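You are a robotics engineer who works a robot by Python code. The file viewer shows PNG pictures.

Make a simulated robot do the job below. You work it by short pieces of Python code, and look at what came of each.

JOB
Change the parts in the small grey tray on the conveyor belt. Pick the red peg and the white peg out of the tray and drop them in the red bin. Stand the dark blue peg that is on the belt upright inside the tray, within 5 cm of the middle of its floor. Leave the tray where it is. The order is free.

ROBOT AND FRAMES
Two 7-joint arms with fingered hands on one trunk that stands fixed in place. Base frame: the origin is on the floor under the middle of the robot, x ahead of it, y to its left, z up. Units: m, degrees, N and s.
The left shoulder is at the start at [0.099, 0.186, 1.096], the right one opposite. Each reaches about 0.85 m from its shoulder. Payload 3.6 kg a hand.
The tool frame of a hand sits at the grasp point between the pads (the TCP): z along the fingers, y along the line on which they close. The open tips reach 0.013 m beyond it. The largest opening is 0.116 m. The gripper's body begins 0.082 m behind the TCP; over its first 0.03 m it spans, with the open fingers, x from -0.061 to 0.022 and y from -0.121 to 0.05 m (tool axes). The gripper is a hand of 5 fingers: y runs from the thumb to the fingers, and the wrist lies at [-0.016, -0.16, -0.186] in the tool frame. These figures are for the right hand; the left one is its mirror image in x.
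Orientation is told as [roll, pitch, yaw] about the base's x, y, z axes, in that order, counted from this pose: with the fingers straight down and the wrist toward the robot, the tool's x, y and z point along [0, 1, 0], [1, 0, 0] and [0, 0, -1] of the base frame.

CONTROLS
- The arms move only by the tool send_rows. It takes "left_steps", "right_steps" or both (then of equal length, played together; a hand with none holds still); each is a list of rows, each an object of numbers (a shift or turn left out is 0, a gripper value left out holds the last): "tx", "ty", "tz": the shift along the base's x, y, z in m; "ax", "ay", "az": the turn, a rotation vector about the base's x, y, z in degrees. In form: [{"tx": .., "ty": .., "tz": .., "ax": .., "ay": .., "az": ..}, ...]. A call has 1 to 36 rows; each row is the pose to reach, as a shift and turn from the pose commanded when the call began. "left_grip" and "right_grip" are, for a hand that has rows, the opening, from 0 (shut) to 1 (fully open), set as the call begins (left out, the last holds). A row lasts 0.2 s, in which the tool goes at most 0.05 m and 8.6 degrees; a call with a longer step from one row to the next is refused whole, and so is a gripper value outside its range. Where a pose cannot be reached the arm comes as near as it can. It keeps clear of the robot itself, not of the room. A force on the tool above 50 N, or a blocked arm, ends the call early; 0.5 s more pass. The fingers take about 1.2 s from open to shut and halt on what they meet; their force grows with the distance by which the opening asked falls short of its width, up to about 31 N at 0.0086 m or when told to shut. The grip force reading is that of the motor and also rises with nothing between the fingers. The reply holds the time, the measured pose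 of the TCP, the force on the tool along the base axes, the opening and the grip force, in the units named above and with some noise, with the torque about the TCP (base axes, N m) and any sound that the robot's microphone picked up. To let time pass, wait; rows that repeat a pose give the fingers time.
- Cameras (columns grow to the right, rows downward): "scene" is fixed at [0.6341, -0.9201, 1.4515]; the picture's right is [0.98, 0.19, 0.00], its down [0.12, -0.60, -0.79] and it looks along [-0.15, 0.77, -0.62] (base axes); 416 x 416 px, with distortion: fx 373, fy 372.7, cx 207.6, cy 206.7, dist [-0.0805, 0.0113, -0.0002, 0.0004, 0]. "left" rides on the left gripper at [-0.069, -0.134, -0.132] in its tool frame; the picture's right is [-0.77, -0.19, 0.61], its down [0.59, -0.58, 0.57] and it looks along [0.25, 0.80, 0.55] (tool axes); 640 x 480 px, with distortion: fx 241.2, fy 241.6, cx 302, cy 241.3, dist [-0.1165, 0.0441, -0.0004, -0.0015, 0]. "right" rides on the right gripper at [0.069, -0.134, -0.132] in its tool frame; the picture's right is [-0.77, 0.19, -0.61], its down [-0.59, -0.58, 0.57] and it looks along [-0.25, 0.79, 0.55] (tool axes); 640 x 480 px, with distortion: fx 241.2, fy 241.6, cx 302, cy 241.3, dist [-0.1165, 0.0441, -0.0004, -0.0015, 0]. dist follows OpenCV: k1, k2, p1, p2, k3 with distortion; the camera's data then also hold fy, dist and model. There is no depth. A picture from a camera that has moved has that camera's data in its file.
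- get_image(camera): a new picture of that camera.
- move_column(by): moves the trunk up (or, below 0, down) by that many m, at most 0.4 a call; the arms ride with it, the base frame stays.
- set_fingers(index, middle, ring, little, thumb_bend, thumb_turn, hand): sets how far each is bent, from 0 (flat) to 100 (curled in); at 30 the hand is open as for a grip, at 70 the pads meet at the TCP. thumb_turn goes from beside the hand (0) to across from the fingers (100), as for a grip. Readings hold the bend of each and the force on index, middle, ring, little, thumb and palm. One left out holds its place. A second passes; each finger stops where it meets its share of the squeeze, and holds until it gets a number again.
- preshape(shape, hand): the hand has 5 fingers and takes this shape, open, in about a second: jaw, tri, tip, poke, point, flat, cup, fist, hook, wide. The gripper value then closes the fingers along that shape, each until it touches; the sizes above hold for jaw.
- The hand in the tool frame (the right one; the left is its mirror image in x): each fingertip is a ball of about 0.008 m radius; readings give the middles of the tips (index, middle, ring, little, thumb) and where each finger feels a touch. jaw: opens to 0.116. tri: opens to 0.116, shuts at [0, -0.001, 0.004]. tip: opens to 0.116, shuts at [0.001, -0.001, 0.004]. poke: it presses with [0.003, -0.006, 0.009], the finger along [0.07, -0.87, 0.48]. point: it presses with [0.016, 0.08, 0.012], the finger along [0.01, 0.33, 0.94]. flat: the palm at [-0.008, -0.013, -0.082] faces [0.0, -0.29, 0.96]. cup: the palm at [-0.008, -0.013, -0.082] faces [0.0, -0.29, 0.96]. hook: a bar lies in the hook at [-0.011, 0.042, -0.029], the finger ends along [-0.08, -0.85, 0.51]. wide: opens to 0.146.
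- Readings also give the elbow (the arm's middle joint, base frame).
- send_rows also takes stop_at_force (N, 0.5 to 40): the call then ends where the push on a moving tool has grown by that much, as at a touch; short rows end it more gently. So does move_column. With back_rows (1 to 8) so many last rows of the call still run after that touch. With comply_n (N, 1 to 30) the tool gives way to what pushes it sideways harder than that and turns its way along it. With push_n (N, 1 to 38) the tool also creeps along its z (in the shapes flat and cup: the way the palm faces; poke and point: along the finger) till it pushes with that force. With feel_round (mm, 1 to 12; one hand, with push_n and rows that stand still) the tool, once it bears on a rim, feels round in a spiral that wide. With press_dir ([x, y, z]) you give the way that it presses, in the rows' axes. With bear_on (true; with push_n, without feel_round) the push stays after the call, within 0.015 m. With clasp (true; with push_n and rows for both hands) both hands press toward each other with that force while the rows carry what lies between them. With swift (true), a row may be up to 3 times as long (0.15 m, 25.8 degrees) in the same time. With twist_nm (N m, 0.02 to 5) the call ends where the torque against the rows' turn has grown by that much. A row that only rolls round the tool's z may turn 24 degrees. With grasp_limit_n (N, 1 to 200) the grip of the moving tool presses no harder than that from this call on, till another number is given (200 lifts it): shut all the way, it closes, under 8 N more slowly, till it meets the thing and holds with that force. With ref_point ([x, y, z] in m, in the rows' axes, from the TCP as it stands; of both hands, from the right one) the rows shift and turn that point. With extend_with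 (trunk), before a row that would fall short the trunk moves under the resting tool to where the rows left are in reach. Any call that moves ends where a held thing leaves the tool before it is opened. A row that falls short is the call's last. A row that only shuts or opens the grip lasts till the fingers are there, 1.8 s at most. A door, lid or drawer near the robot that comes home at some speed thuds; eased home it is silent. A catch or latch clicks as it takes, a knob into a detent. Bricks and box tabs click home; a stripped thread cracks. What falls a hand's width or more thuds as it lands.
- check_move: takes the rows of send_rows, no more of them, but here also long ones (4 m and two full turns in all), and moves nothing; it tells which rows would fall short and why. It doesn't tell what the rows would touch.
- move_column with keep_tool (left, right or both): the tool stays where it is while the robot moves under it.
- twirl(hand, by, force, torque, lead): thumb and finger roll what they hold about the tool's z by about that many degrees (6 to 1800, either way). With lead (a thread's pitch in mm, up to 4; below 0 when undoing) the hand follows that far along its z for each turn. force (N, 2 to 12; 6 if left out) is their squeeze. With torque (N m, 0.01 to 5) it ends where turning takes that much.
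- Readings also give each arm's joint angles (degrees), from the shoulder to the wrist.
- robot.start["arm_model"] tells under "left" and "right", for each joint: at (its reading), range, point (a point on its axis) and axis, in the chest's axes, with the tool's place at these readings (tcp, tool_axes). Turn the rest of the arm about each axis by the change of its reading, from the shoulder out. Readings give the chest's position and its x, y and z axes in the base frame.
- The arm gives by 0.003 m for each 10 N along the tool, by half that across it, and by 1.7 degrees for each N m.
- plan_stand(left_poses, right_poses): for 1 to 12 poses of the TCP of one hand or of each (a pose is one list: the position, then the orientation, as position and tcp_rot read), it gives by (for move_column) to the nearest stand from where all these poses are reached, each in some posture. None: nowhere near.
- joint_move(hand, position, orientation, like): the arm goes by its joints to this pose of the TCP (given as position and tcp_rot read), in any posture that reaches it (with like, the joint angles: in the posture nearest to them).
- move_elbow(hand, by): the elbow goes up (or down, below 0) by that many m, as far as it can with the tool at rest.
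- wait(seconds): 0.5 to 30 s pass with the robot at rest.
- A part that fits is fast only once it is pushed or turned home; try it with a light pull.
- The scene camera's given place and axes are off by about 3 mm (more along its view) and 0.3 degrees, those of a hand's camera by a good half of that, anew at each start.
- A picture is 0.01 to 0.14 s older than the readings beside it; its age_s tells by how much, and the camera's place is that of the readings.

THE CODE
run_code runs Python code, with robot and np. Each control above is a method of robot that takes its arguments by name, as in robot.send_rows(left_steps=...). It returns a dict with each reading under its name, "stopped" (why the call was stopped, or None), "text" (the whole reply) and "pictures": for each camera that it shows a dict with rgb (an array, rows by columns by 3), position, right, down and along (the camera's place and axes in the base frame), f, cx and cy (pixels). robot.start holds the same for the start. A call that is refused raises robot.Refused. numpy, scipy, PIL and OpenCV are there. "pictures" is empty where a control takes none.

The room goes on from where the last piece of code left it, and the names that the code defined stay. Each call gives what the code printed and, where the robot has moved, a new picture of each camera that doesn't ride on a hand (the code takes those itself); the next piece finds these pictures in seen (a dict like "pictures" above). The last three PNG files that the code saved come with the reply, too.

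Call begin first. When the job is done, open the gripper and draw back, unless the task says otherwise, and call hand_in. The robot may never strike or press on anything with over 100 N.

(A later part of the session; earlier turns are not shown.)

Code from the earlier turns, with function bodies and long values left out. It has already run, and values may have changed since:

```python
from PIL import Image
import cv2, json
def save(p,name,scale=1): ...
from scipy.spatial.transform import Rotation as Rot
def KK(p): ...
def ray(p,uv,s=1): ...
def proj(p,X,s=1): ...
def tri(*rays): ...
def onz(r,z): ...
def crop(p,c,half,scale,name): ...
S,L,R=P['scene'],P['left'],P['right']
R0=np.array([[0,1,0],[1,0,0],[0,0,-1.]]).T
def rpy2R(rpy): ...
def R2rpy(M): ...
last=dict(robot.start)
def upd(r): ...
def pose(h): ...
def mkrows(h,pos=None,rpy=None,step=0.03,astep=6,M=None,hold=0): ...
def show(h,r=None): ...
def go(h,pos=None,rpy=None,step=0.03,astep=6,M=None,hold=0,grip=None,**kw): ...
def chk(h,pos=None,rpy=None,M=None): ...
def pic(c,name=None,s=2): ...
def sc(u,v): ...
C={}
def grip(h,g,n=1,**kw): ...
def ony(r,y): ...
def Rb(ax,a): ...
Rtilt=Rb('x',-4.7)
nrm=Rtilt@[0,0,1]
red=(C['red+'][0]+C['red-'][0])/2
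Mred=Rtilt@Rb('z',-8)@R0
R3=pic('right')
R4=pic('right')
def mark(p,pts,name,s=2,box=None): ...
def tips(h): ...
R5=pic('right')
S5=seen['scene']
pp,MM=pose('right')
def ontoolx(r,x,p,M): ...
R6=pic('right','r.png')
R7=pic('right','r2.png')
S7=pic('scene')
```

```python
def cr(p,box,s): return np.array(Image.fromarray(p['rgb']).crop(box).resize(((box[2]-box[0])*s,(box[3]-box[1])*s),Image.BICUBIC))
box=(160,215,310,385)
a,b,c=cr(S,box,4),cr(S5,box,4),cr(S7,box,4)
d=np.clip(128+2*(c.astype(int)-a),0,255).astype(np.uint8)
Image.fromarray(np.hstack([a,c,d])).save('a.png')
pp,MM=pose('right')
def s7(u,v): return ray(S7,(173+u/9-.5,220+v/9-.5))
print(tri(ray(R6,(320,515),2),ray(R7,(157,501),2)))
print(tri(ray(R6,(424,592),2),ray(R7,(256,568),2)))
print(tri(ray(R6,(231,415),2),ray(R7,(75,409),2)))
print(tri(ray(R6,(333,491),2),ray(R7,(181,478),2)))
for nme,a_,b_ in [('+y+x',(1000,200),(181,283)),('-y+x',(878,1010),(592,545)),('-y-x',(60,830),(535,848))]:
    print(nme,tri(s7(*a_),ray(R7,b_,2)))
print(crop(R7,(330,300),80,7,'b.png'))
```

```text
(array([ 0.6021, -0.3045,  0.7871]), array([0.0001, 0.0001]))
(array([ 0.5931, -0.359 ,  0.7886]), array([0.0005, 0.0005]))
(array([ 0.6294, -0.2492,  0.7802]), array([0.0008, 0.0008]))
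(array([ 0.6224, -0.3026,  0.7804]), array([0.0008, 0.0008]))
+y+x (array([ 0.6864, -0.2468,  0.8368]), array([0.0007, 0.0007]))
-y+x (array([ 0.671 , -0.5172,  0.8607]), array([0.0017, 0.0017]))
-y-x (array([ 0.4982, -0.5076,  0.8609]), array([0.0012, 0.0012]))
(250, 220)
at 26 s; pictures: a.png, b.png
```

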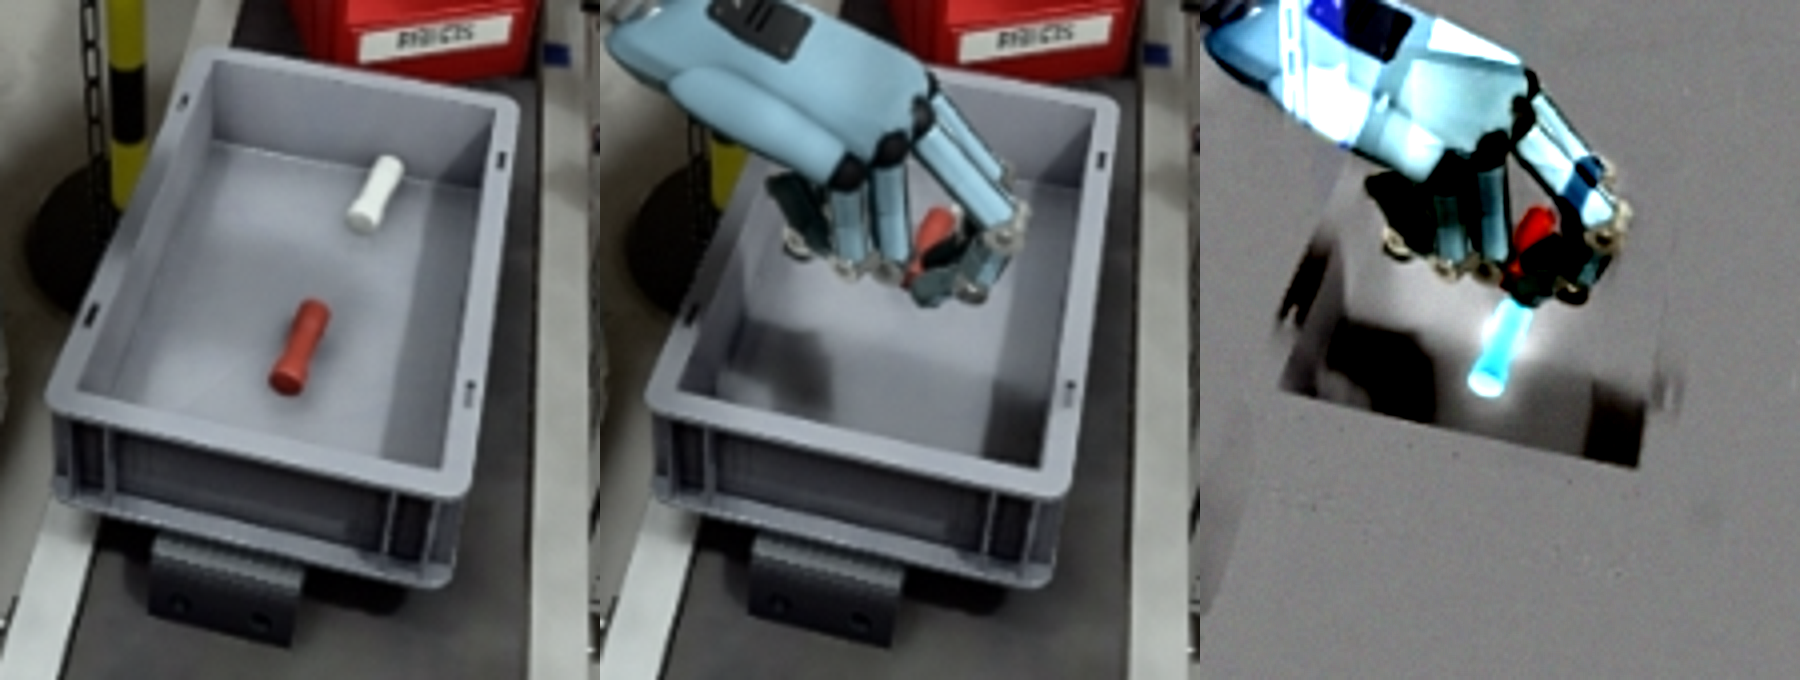

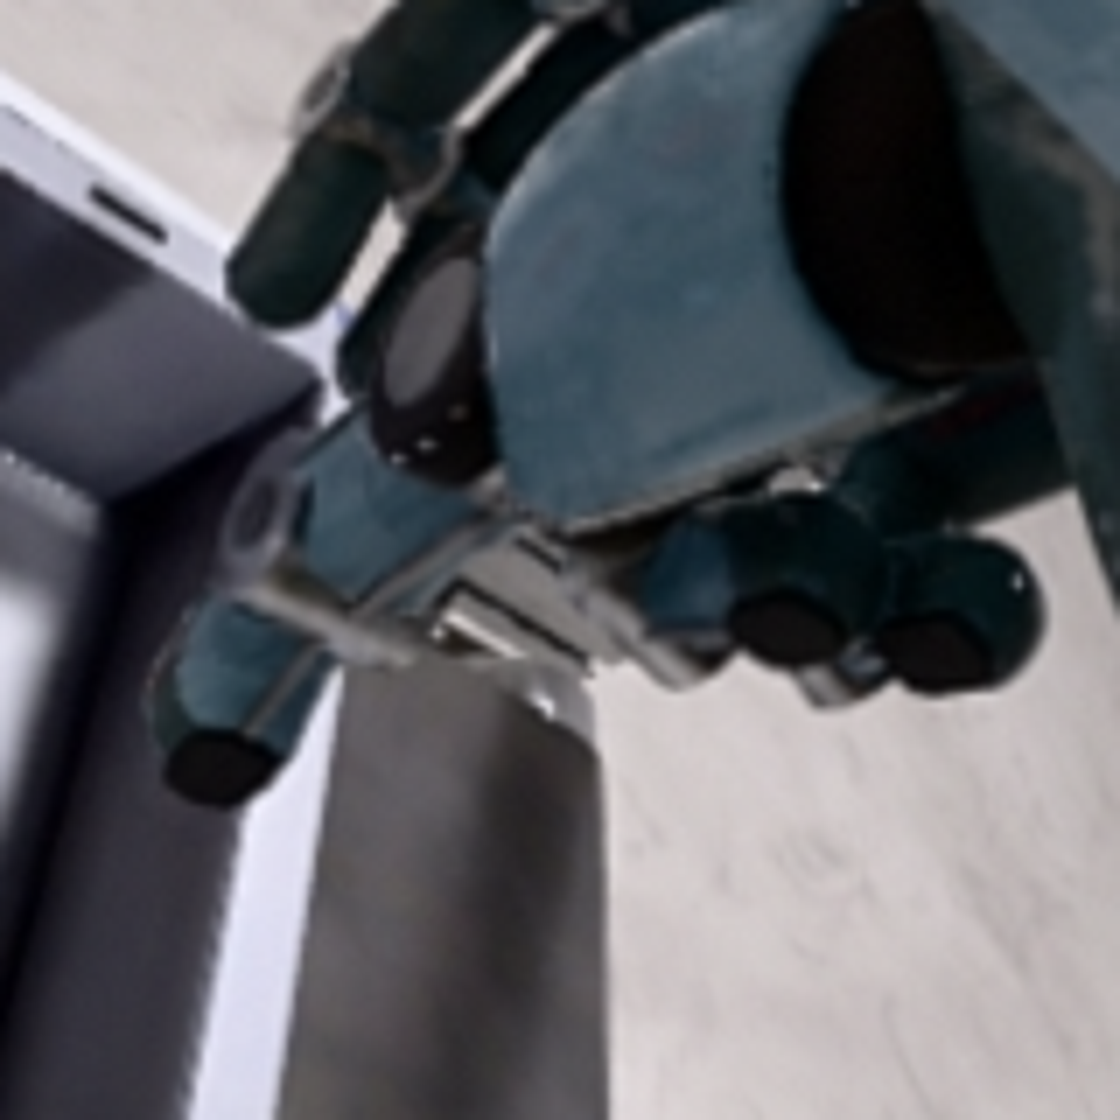

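```python
def onpl(r,h=0):
    o,d=r; return o+d*((red+nrm*h-o)@nrm)/(d@nrm)
for nme,a_,b_ in [('r+',(320,515),(157,501)),('r-',(424,592),(256,568)),('w+',(231,415),(75,409)),('w-',(333,491),(181,478))]:
    print(nme,onpl(ray(R6,a_,2)),onpl(ray(R7,b_,2)))
rp=(onpl(ray(R6,(320,515),2))+onpl(ray(R7,(157,501),2)))/2; rm=(onpl(ray(R6,(424,592),2))+onpl(ray(R7,(256,568),2)))/2
red2=(rp+rm)/2; yaw=-np.degrees(np.arctan2(*(rp-rm)[:2])); print(red2,yaw)
M2=Rtilt@Rb('z',yaw)@R0
go('right',red2+nrm*0.12,M=M2,step=0.02)
ims=[]
def markim(p,pts,s,box):
    mark(p,pts,'/tmp/_m.png',s,box); return np.array(Image.open('/tmp/_m.png'))
for h in [0.05,0.03,0.02]:
    go('right',red2+nrm*h,M=M2,step=0.01,stop_at_force=3)
    p=pic('right'); ims.append(markim(p,[rp,rm],3,(190,200,390,400)))
Image.fromarray(np.hstack(ims)).save('a.png')
```

```text
r+ [ 0.6024 -0.3045  0.7866] [ 0.6025 -0.3043  0.7866]
r- [ 0.5909 -0.3585  0.791 ] [ 0.5924 -0.3589  0.7911]
w+ [ 0.627  -0.2503  0.7821] [ 0.629  -0.2493  0.7821]
w- [ 0.6168 -0.3031  0.7865] [ 0.6195 -0.3037  0.7865]
[ 0.5971 -0.3316  0.7888] -11.272235176189263
right t 27.6 stop None pos [0.5962, -0.3208, 0.9068] rot [-5.0, -0.6, -11.0] F [0.2, 0.3, -0.1] gap 0.0439 gf 0.1 ff [0.0, 0.0, 0.0, 0.1, 0.0, 0.1] q [43.7, 75.9, -21.3, 117.9, 43.3, -78.8, 54.3] elb [0.2237, -0.4734, 1.0289]
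   > right joints allow a turn about the tool's z of: [120.0, -100.0]
right t 30.8 stop None pos [0.5973, -0.3254, 0.8393] rot [-4.3, -0.8, -11.3] F [0.1, 0.8, 0.1] gap 0.0439 gf 0.0 ff [0.0, 0.0, 0.0, 0.0, 0.0, 0.0] q [36.1, 72.9, -24.5, 116.0, 34.3, -70.9, 57.3] elb [0.2069, -0.4704, 0.9987]
   > right joints allow a turn about the tool's z of: [120.0, -30.0]
right t 32.0 stop None pos [0.5967, -0.3316, 0.8189] rot [-4.3, -0.8, -11.3] F [0.0, 0.3, -0.4] gap 0.0439 gf 0.1 ff [0.1, 0.0, 0.0, 0.0, 0.0, 0.1] q [34.1, 71.7, -25.3, 114.8, 31.9, -68.6, 57.6] elb [0.2053, -0.4698, 0.9896]
   > right joints allow a turn about the tool's z of: [50.0, -30.0]
right t 32.9 stop None pos [0.5979, -0.3293, 0.8085] rot [-4.8, -1.0, -11.2] F [-0.6, -0.1, 0.0] gap 0.0439 gf 0.1 ff [0.0, 0.0, 0.0, 0.1, 0.0, 0.0] q [33.7, 70.6, -26.2, 114.3, 29.9, -68.3, 57.9] elb [0.2006, -0.4709, 0.9854]
   > right joints allow a turn about the tool's z of: [50.0, -30.0]
at 33 s; pictures: scene, _m.png, a.png
```

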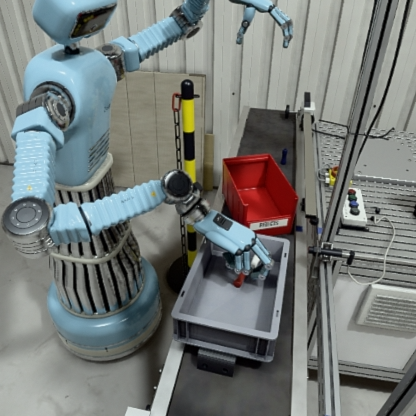

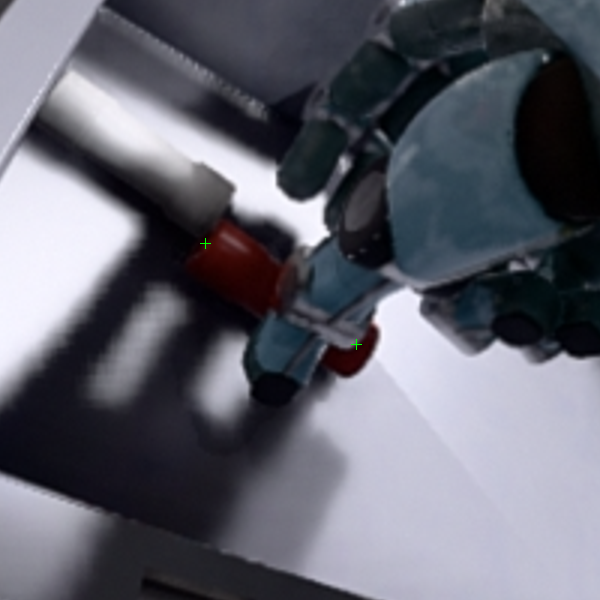

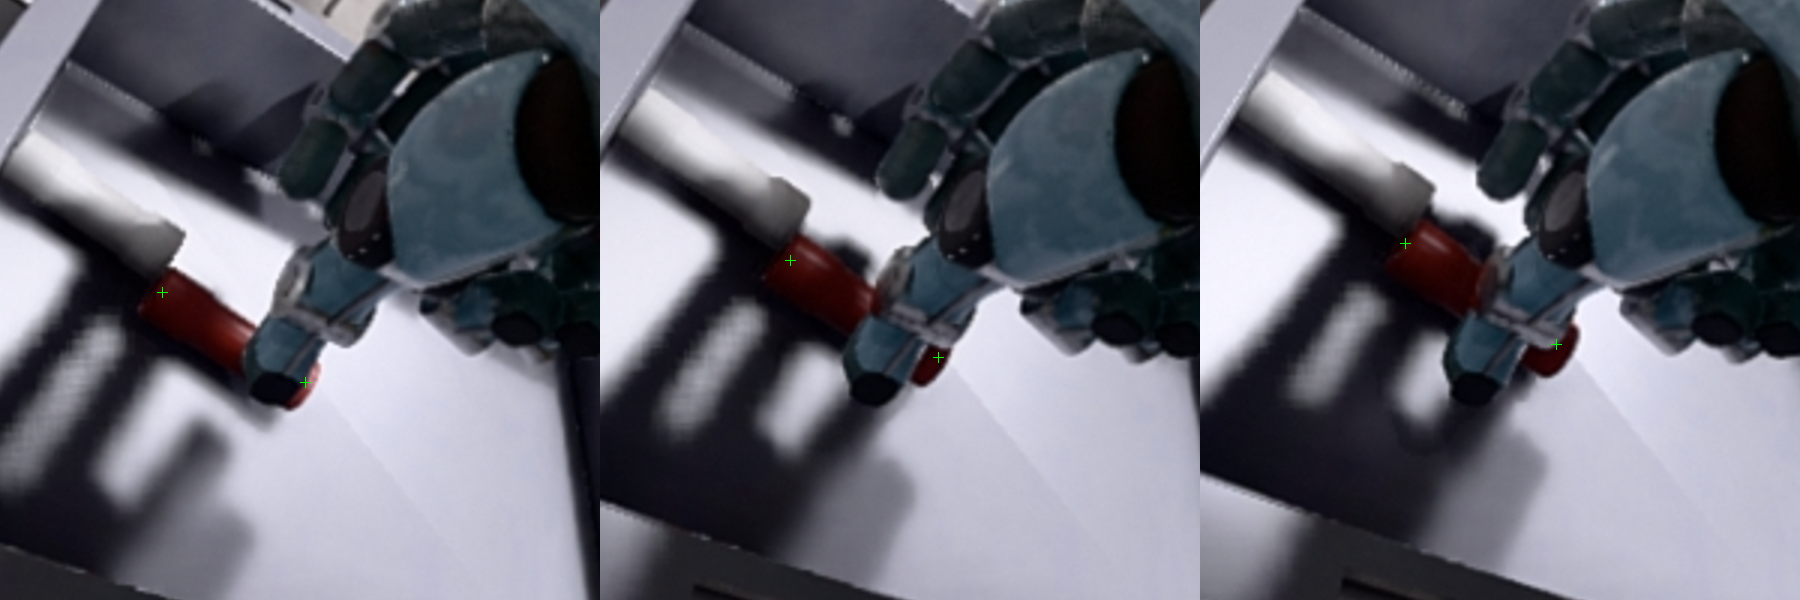

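```python
ims=[]
for h in [0.011,0.0045]:
    go('right',red2+nrm*h,M=M2,step=0.003,stop_at_force=2.5,hold=2)
    p=pic('right'); ims.append(markim(p,[rp,rm],4,(190,200,390,400)))
Image.fromarray(np.hstack(ims)).save('a.png')
crop(pic('scene'),(240,265),40,12,'b.png')
```

```text
right t 34.0 stop None pos [0.5969, -0.3312, 0.7998] rot [-4.8, -1.1, -11.2] F [-0.5, -0.2, -0.7] gap 0.0439 gf 0.2 ff [0.0, 0.0, 0.1, 0.1, 0.0, 0.1] q [32.7, 70.1, -26.4, 113.9, 28.7, -67.3, 58.1] elb [0.1988, -0.4697, 0.9826]
   > right joints allow a turn about the tool's z of: [50.0, -30.0]
right t 35.2 stop None pos [0.5962, -0.331, 0.794] rot [-4.8, -1.0, -11.2] F [0.8, 0.4, 0.5] gap 0.0439 gf 0.1 ff [0.0, 0.0, 0.0, 0.0, 0.1, 0.1] q [32.3, 69.6, -26.7, 113.5, 27.8, -66.8, 58.2] elb [0.1978, -0.4659, 0.9744]
   > right joints allow a turn about the tool's z of: [50.0, -30.0]
at 35 s; pictures: scene, _m.png, a.png, b.png
```

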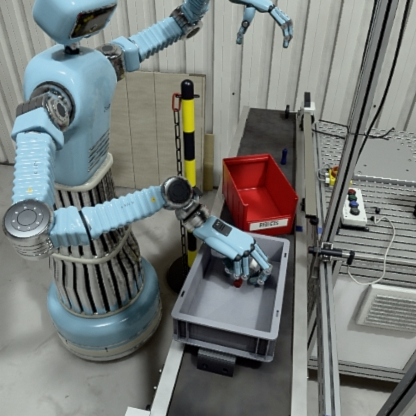

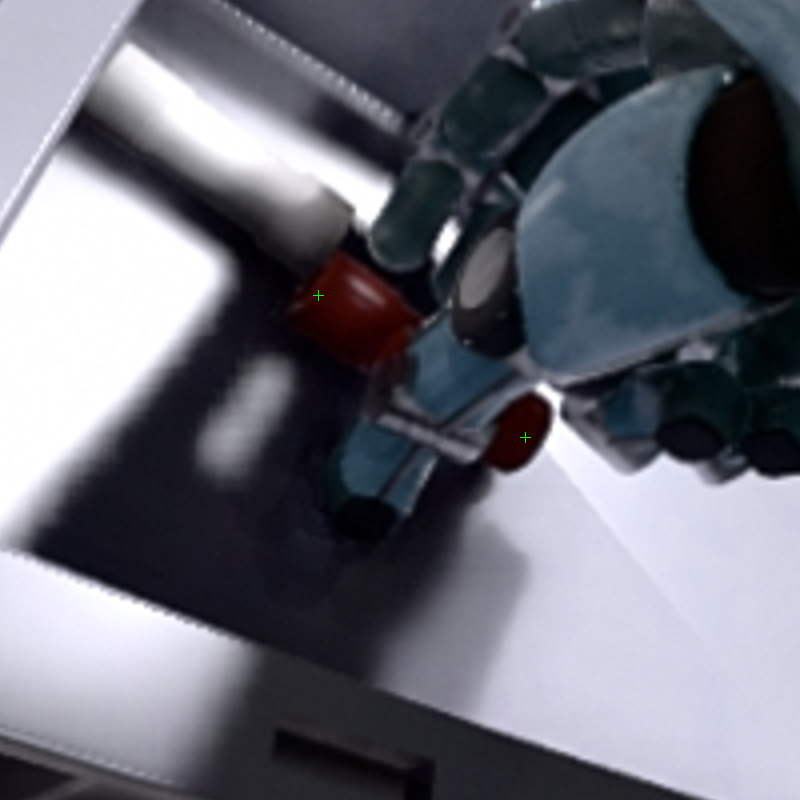

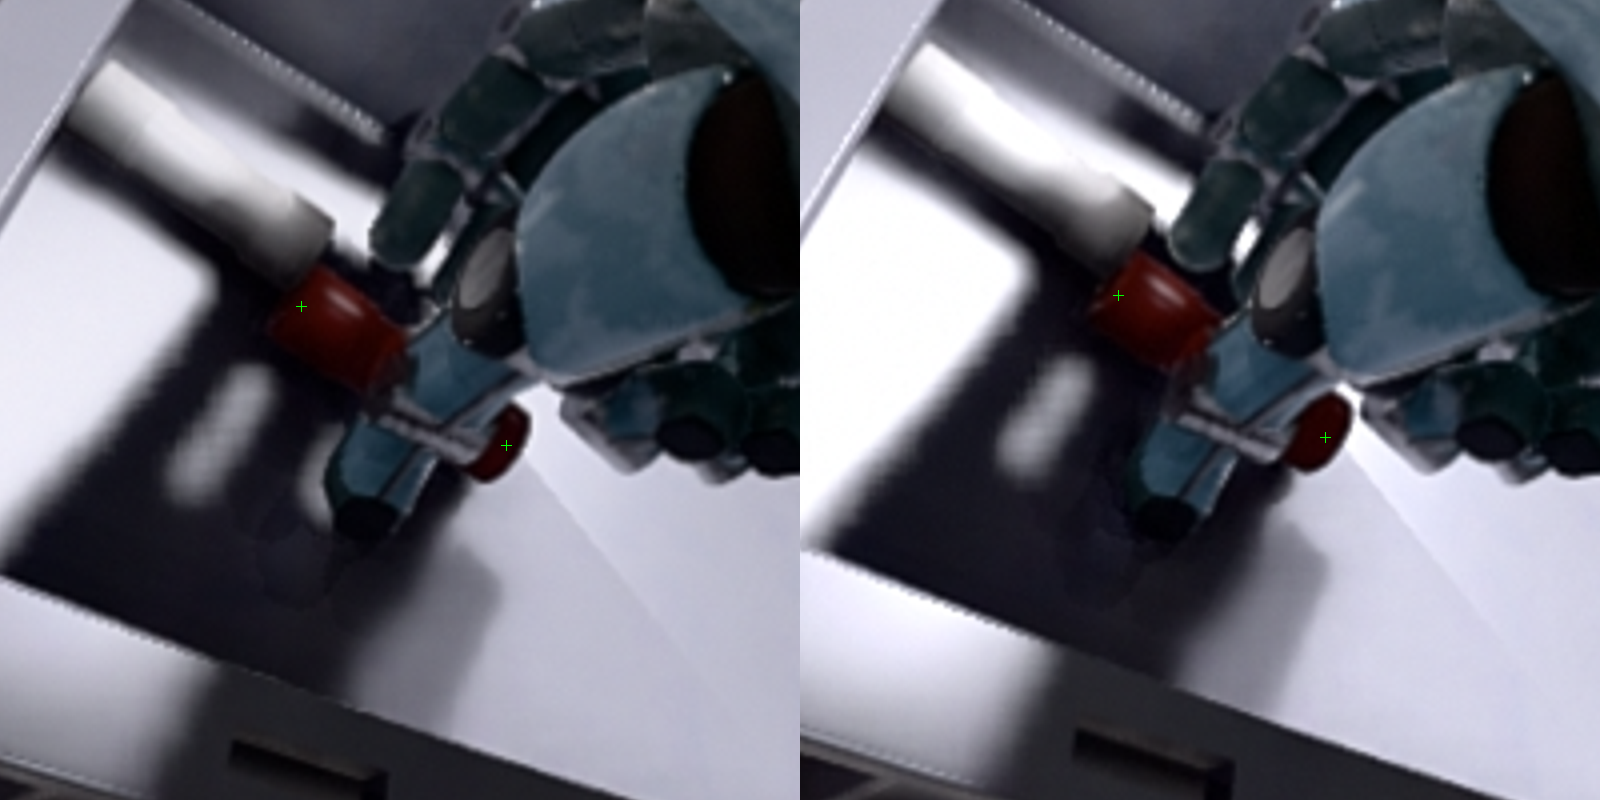

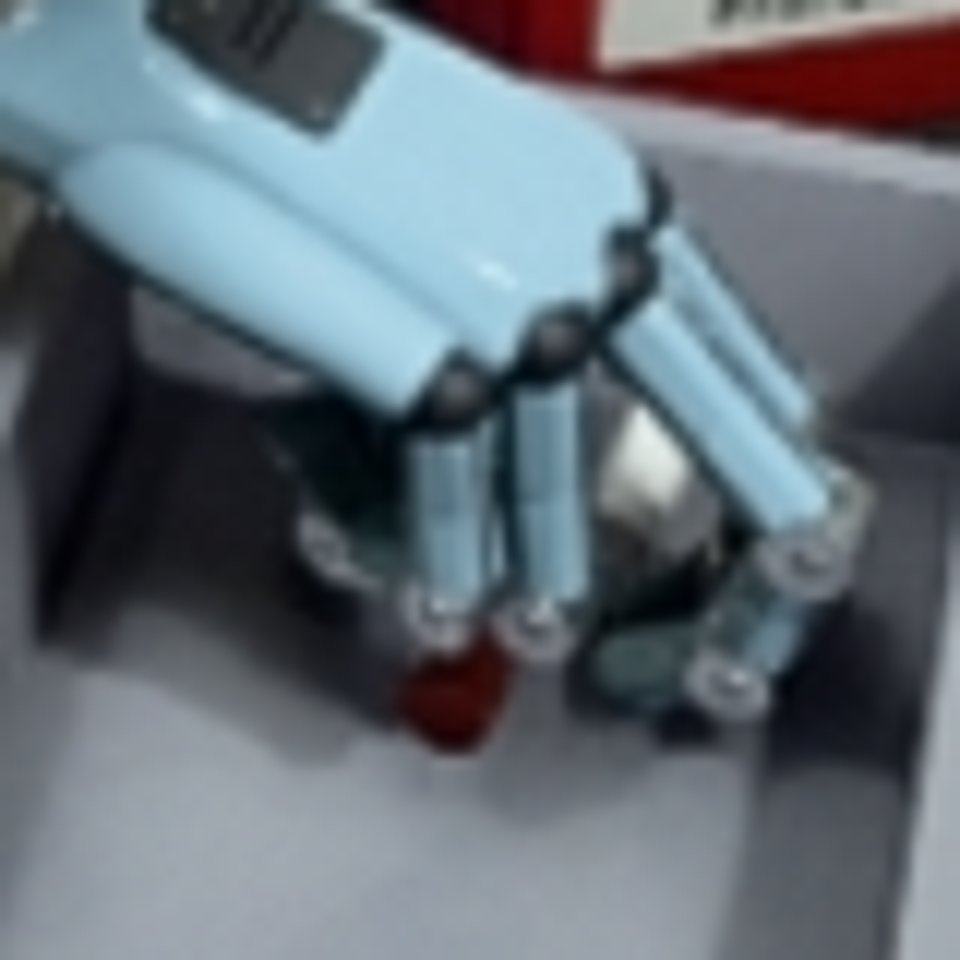

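```python
def rel(h,d,n=1,hold=0,grip=None,**kw):
    d=np.array(d,float)
    rows=[dict(tx=float(d[0]*i/n),ty=float(d[1]*i/n),tz=float(d[2]*i/n)) for i in range(1,n+1)]
    a={h+'_steps':rows+[rows[-1]]*hold}
    if grip is not None: a[h+'_grip']=grip
    r=upd(robot.send_rows(**a,**kw)); show(h,r); return r
r=rel('right',-nrm*0.005,n=8,stop_at_force=2,hold=2)
print('h',(pose('right')[0]-red2)@nrm)
```

```text
right t 37.0 stop stopped in row 6 (right hand): the force on the tool changed by as much as was asked; the commanded pose now lies on the row's line, as far along as the tool got pos [0.5968, -0.3305, 0.7918] rot [-4.8, -1.1, -11.2] F [-1.0, 0.2, 1.5] gap 0.0438 gf 0.0 ff [1.1, 0.0, 0.1, 0.1, 0.1, 0.1] q [32.2, 69.3, -26.8, 113.2, 27.5, -66.5, 58.2] elb [0.196, -0.4676, 0.9752]
   > right joints allow a turn about the tool's z of: [50.0, -30.0]
   > stopped in row 6 (right hand): the force on the tool changed by as much as was asked; the commanded pose now lies on the row's line, as far along as the tool got
h 0.003056287794217775
at 37 s; pictures: scene
```

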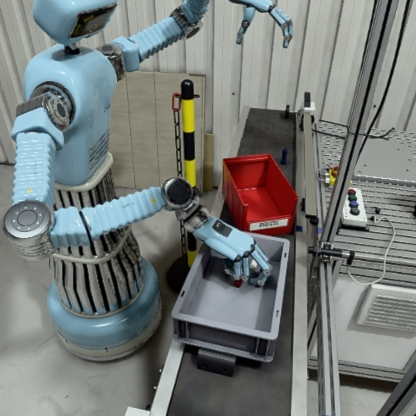

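```python
rel('right',nrm*0.0015,n=1,hold=1)
r=grip('right',0.0,3,grasp_limit_n=7); show('right',r); print(r['right_fingertips'])
r=upd(robot.wait(seconds=0.7)); show('right',r)
p=pic('right'); i1=markim(p,[rp,rm],4,(190,200,390,400))
rel('right',nrm*0.03+np.array([0,-0.003,0]),n=5,hold=1)
p=pic('right'); i2=markim(p,[rp,rm],4,(190,200,390,400))
Image.fromarray(np.hstack([i1,i2])).save('a.png')
crop(pic('scene'),(240,260),40,12,'b.png')
```

```text
right t 37.6 stop None pos [0.5968, -0.3307, 0.7944] rot [-4.8, -1.0, -11.2] F [0.5, 0.4, 0.8] gap 0.0442 gf 0.0 ff [0.0, 0.0, 0.0, 0.0, 0.0, 0.0] q [32.3, 69.5, -26.7, 113.4, 27.8, -66.8, 58.2] elb [0.197, -0.4679, 0.9769]
   > right joints allow a turn about the tool's z of: [50.0, -30.0]
right t 39.5 stop None pos [0.5969, -0.3309, 0.7943] rot [-4.8, -1.0, -11.2] F [-0.2, -0.7, 0.8] gap 0.0152 gf 6.7 ff [3.6, 3.1, 0.0, 0.0, 6.6, 0.0] q [32.3, 69.5, -26.7, 113.4, 27.8, -66.8, 58.2] elb [0.197, -0.4679, 0.9769]
   > right joints allow a turn about the tool's z of: [50.0, -30.0]
[[0.0093, 0.0129, 0.0048], [-0.0098, 0.013, 0.0043], [-0.0251, -0.0281, -0.0568], [-0.0373, -0.0292, -0.0657], [-0.0002, -0.0167, 0.0043]]
right t 40.2 stop None pos [0.5969, -0.3308, 0.7944] rot [-4.8, -1.0, -11.2] F [0.0, 0.0, -0.3] gap 0.0109 gf 7.5 ff [3.7, 3.1, 0.0, 0.0, 6.9, 0.0] q [32.3, 69.5, -26.7, 113.4, 27.8, -66.8, 58.2] elb [0.2027, -0.4685, 0.978]
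right t 41.6 stop None pos [0.5944, -0.3303, 0.823] rot [-4.8, -1.1, -11.2] F [0.3, -0.4, -0.5] gap 0.0108 gf 7.1 ff [3.6, 3.1, 0.1, 0.0, 6.9, 0.0] q [34.1, 71.7, -24.7, 115.3, 31.8, -69.5, 57.2] elb [0.2048, -0.4721, 0.9895]
   > right joints allow a turn about the tool's z of: [50.0, -30.0]
at 42 s; pictures: scene, _m.png, a.png, b.png
```

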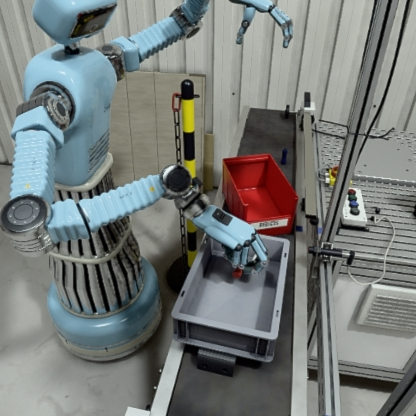

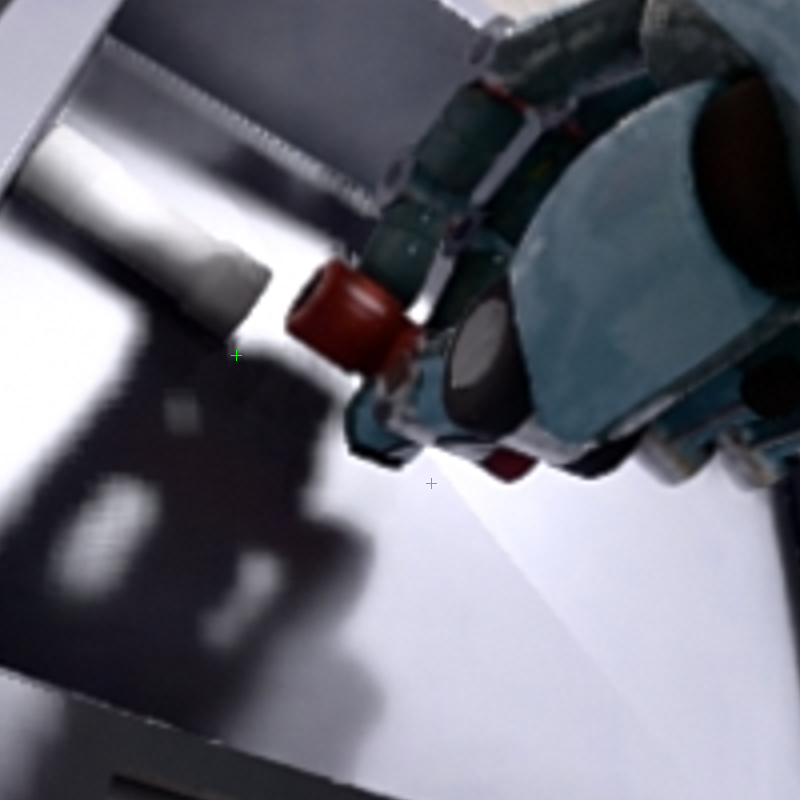

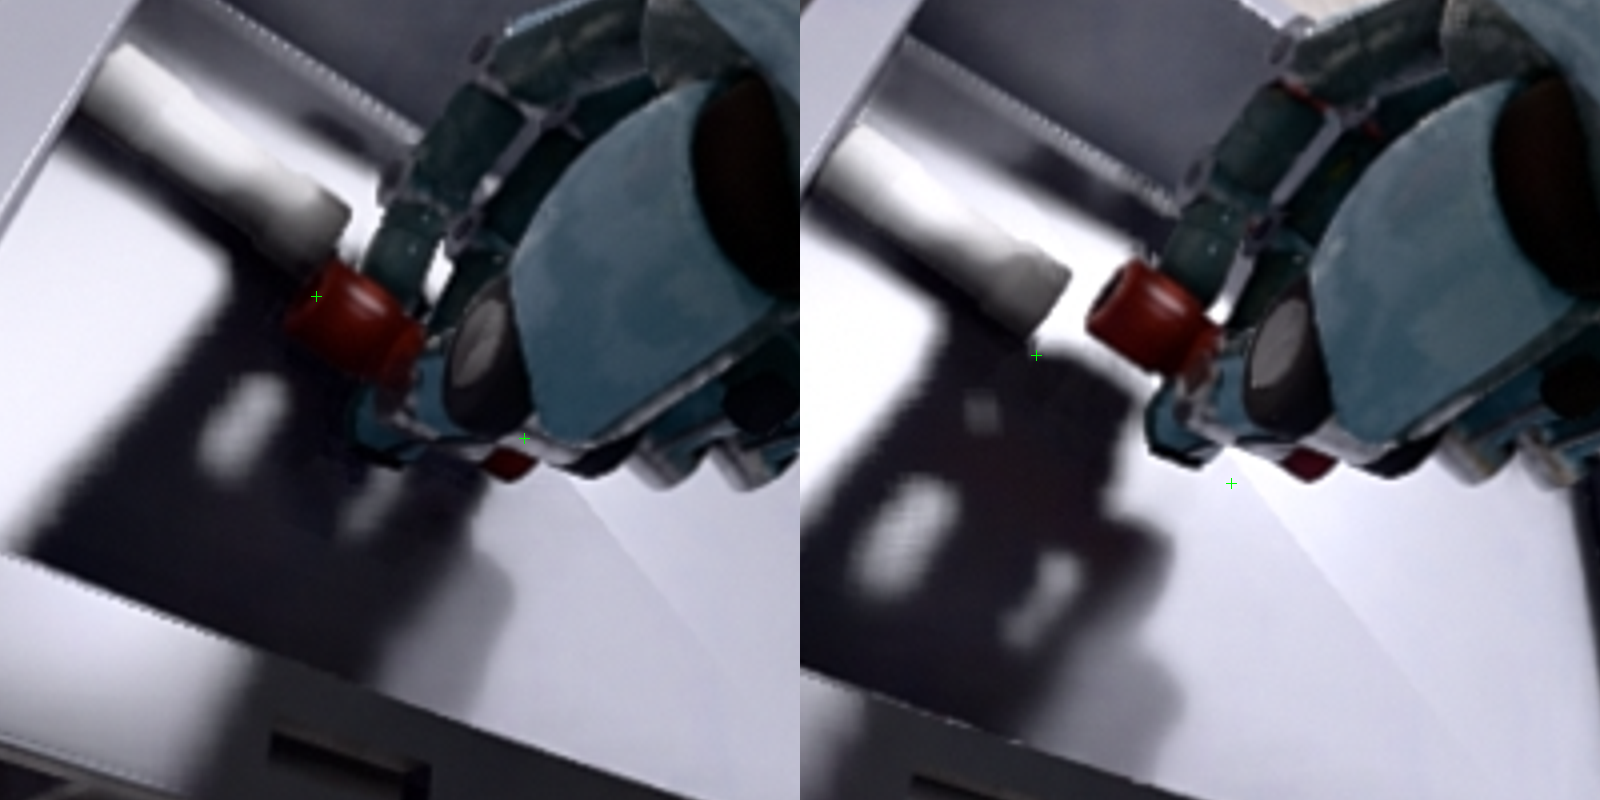

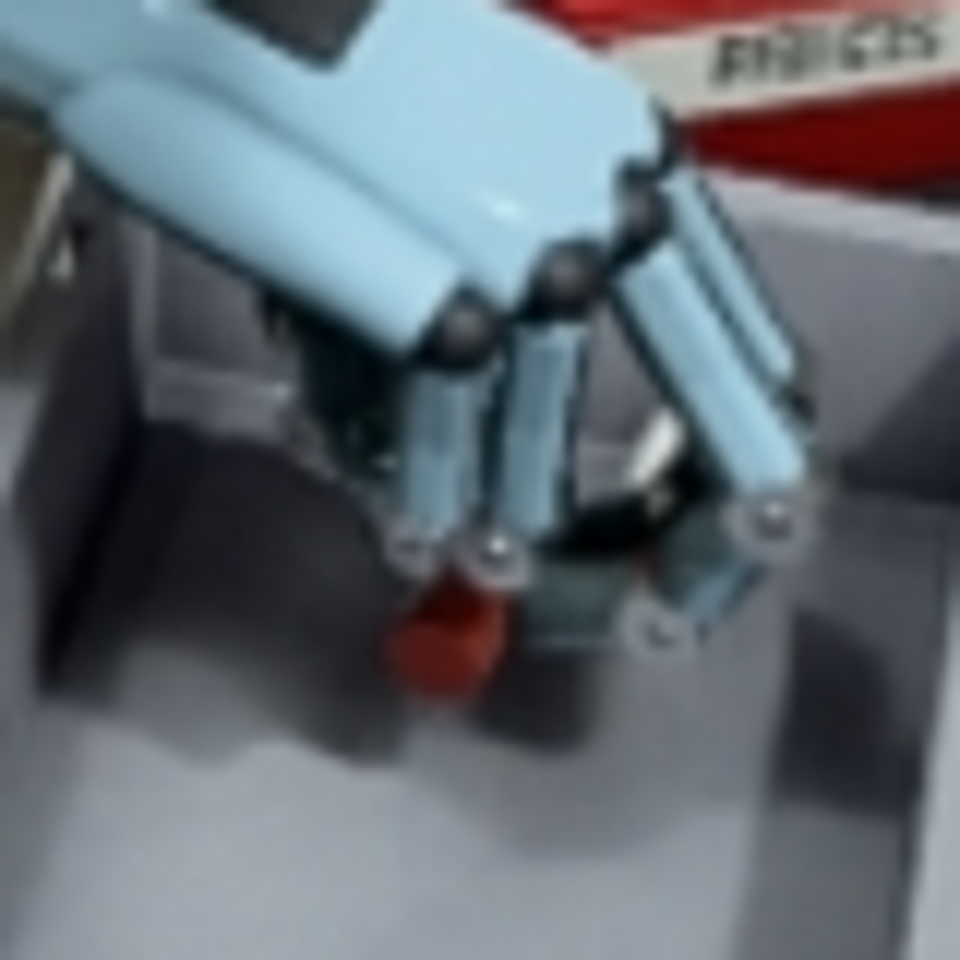

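```python
binc=np.array([0.602,-0.042,0]); bx=np.array([0.918,0.397,0])
drop=binc-0.006*bx
p,_=pose('right')
go('right',[p[0],p[1],0.95],M=M2,step=0.02)
chk('right',drop+[0,0,0.95],[0,0,22])
go('right',drop+[0,0,0.95],[0,0,22],step=0.025,astep=4)
chk('right',drop+[0,0,0.83],[0,0,22])
pic('right','r.png'); pic('left','l.png');
```

```text
right t 43.6 stop None pos [0.597, -0.3319, 0.9522] rot [-4.3, -0.8, -11.3] F [0.6, 0.8, 0.6] gap 0.0108 gf 7.4 ff [3.8, 3.1, 0.0, 0.0, 6.7, 0.0] q [46.3, 78.4, -17.5, 116.3, 49.3, -80.7, 51.1] elb [0.2239, -0.4745, 1.0485]
   > right joints allow a turn about the tool's z of: [120.0, -100.0]
every row is in reach
right fingertips at the last pose, as now bent (base frame): [[0.604, -0.03, 0.943], [0.611, -0.049, 0.943], [0.583, -0.077, 1.013], [0.585, -0.089, 1.02], [0.58, -0.05, 0.945]]
right t 46.7 stop None pos [0.5962, -0.0454, 0.9487] rot [0.1, 0.1, 21.8] F [-0.2, -0.4, 0.1] gap 0.0108 gf 6.7 ff [3.7, 3.0, 0.1, 0.0, 6.7, 0.1] q [68.8, 49.4, -34.7, 116.1, 48.9, -83.6, 44.3] elb [0.3486, -0.3558, 1.0065]
   > right joints allow a turn about the tool's z of: [120.0, -100.0]
every row is in reach
right fingertips at the last pose, as now bent (base frame): [[0.605, -0.029, 0.825], [0.611, -0.048, 0.825], [0.583, -0.076, 0.895], [0.585, -0.088, 0.902], [0.581, -0.049, 0.827]]
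at 47 s; pictures: scene, r.png, l.png
```

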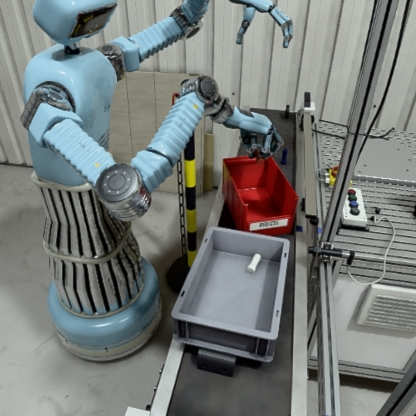

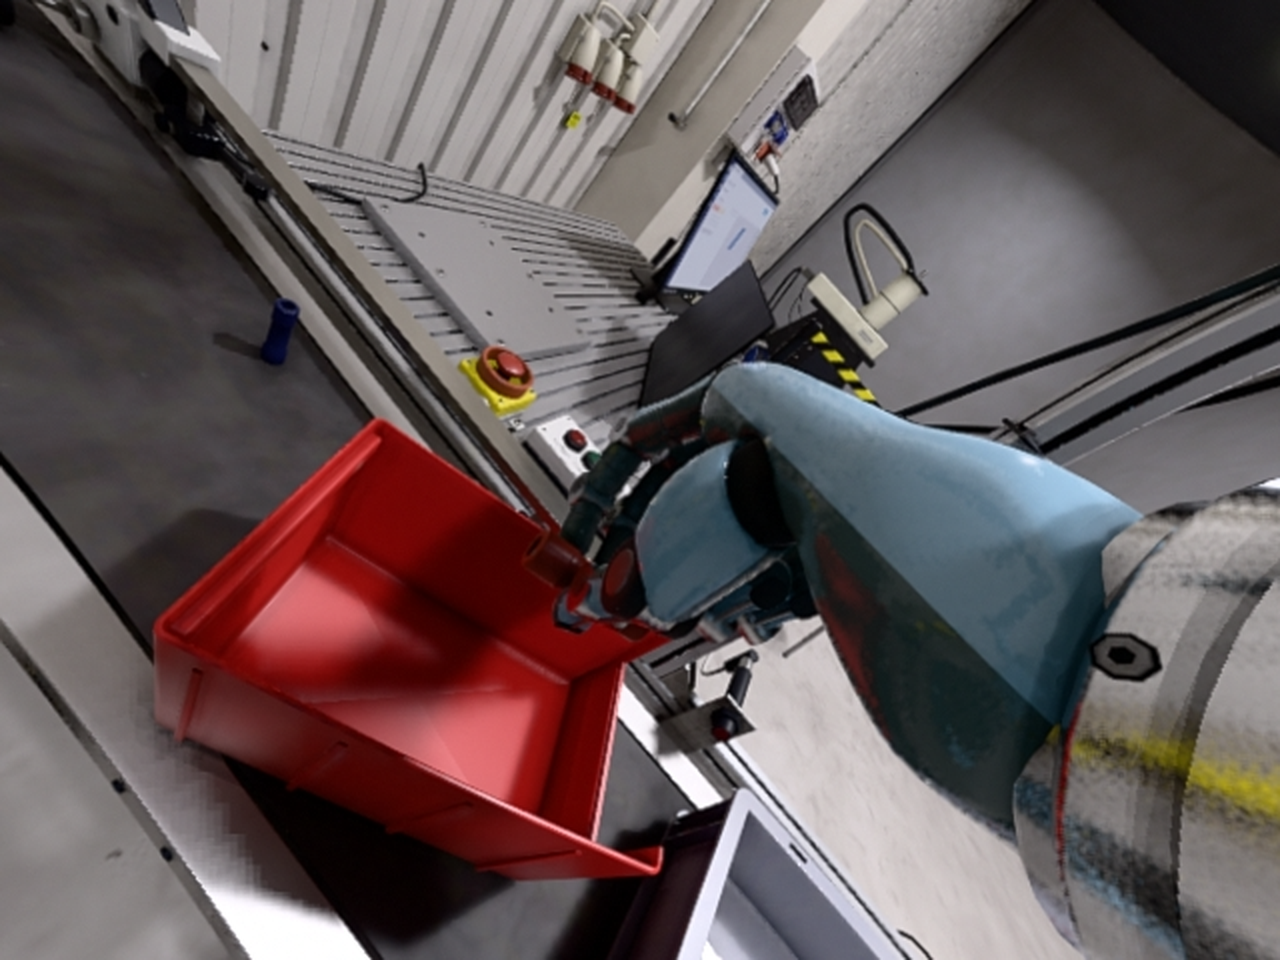

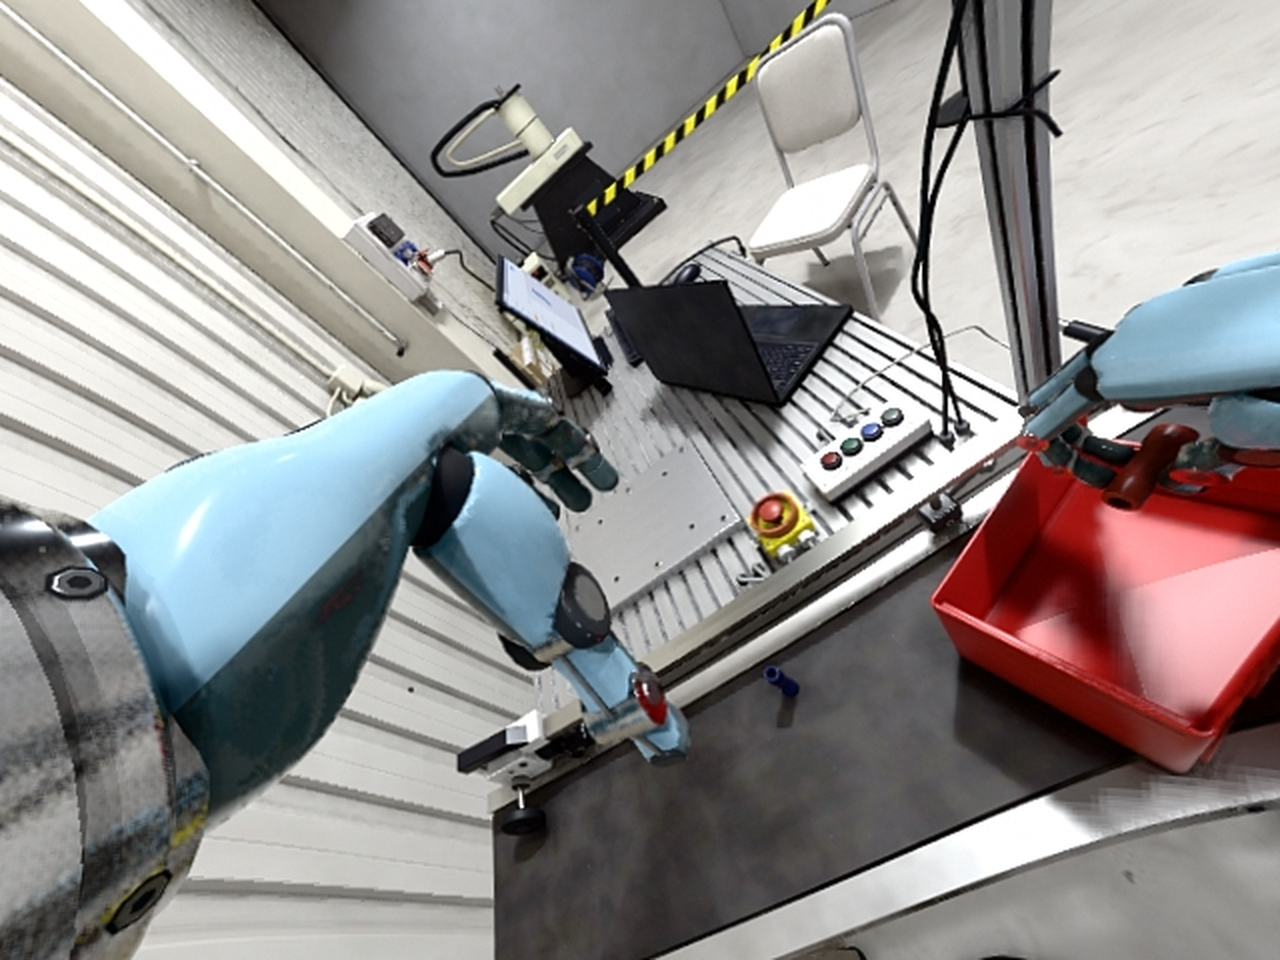

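```python
R8=pic('right')
r=go('right',drop+[0,0,0.835],[0,0,22],step=0.01,stop_at_force=3)
pic('left','l.png')
if not r['stopped']:
    r=grip('right',0.3,4); show('right',r)
    go('right',drop+[0,0,0.96],[0,0,22],step=0.015)
    R9=pic('right','r.png')
```

```text
right t 51.6 stop None pos [0.5964, -0.0435, 0.8351] rot [0.2, 0.1, 21.8] F [0.2, -0.2, 0.3] gap 0.0107 gf 6.6 ff [4.3, 3.1, 0.0, 0.0, 7.3, 0.0] q [56.6, 47.0, -41.8, 114.8, 35.4, -71.9, 45.2] elb [0.3183, -0.365, 0.9516]
   > right joints allow a turn about the tool's z of: [50.0, -100.0]
right t 53.8 stop None pos [0.5966, -0.0431, 0.8344] rot [0.2, 0.1, 21.8] F [-0.8, -0.6, -0.5] gap 0.0352 gf 0.0 ff [0.0, 0.0, 0.1, 0.0, 0.0, 0.1] q [56.4, 47.0, -41.8, 114.9, 35.2, -71.9, 45.2] elb [0.3166, -0.3632, 0.9493]
   > right joints allow a turn about the tool's z of: [50.0, -100.0]
right t 56.0 stop None pos [0.5951, -0.0434, 0.9601] rot [-0.4, -0.2, 22.2] F [-0.4, -0.5, -0.4] gap 0.0351 gf 0.1 ff [0.0, 0.0, 0.0, 0.0, 0.0, 0.0] q [69.8, 49.5, -34.1, 116.1, 49.6, -84.3, 43.6] elb [0.3541, -0.359, 1.0161]
   > right joints allow a turn about the tool's z of: [120.0, -100.0]
at 56 s; pictures: scene, l.png, r.png
```

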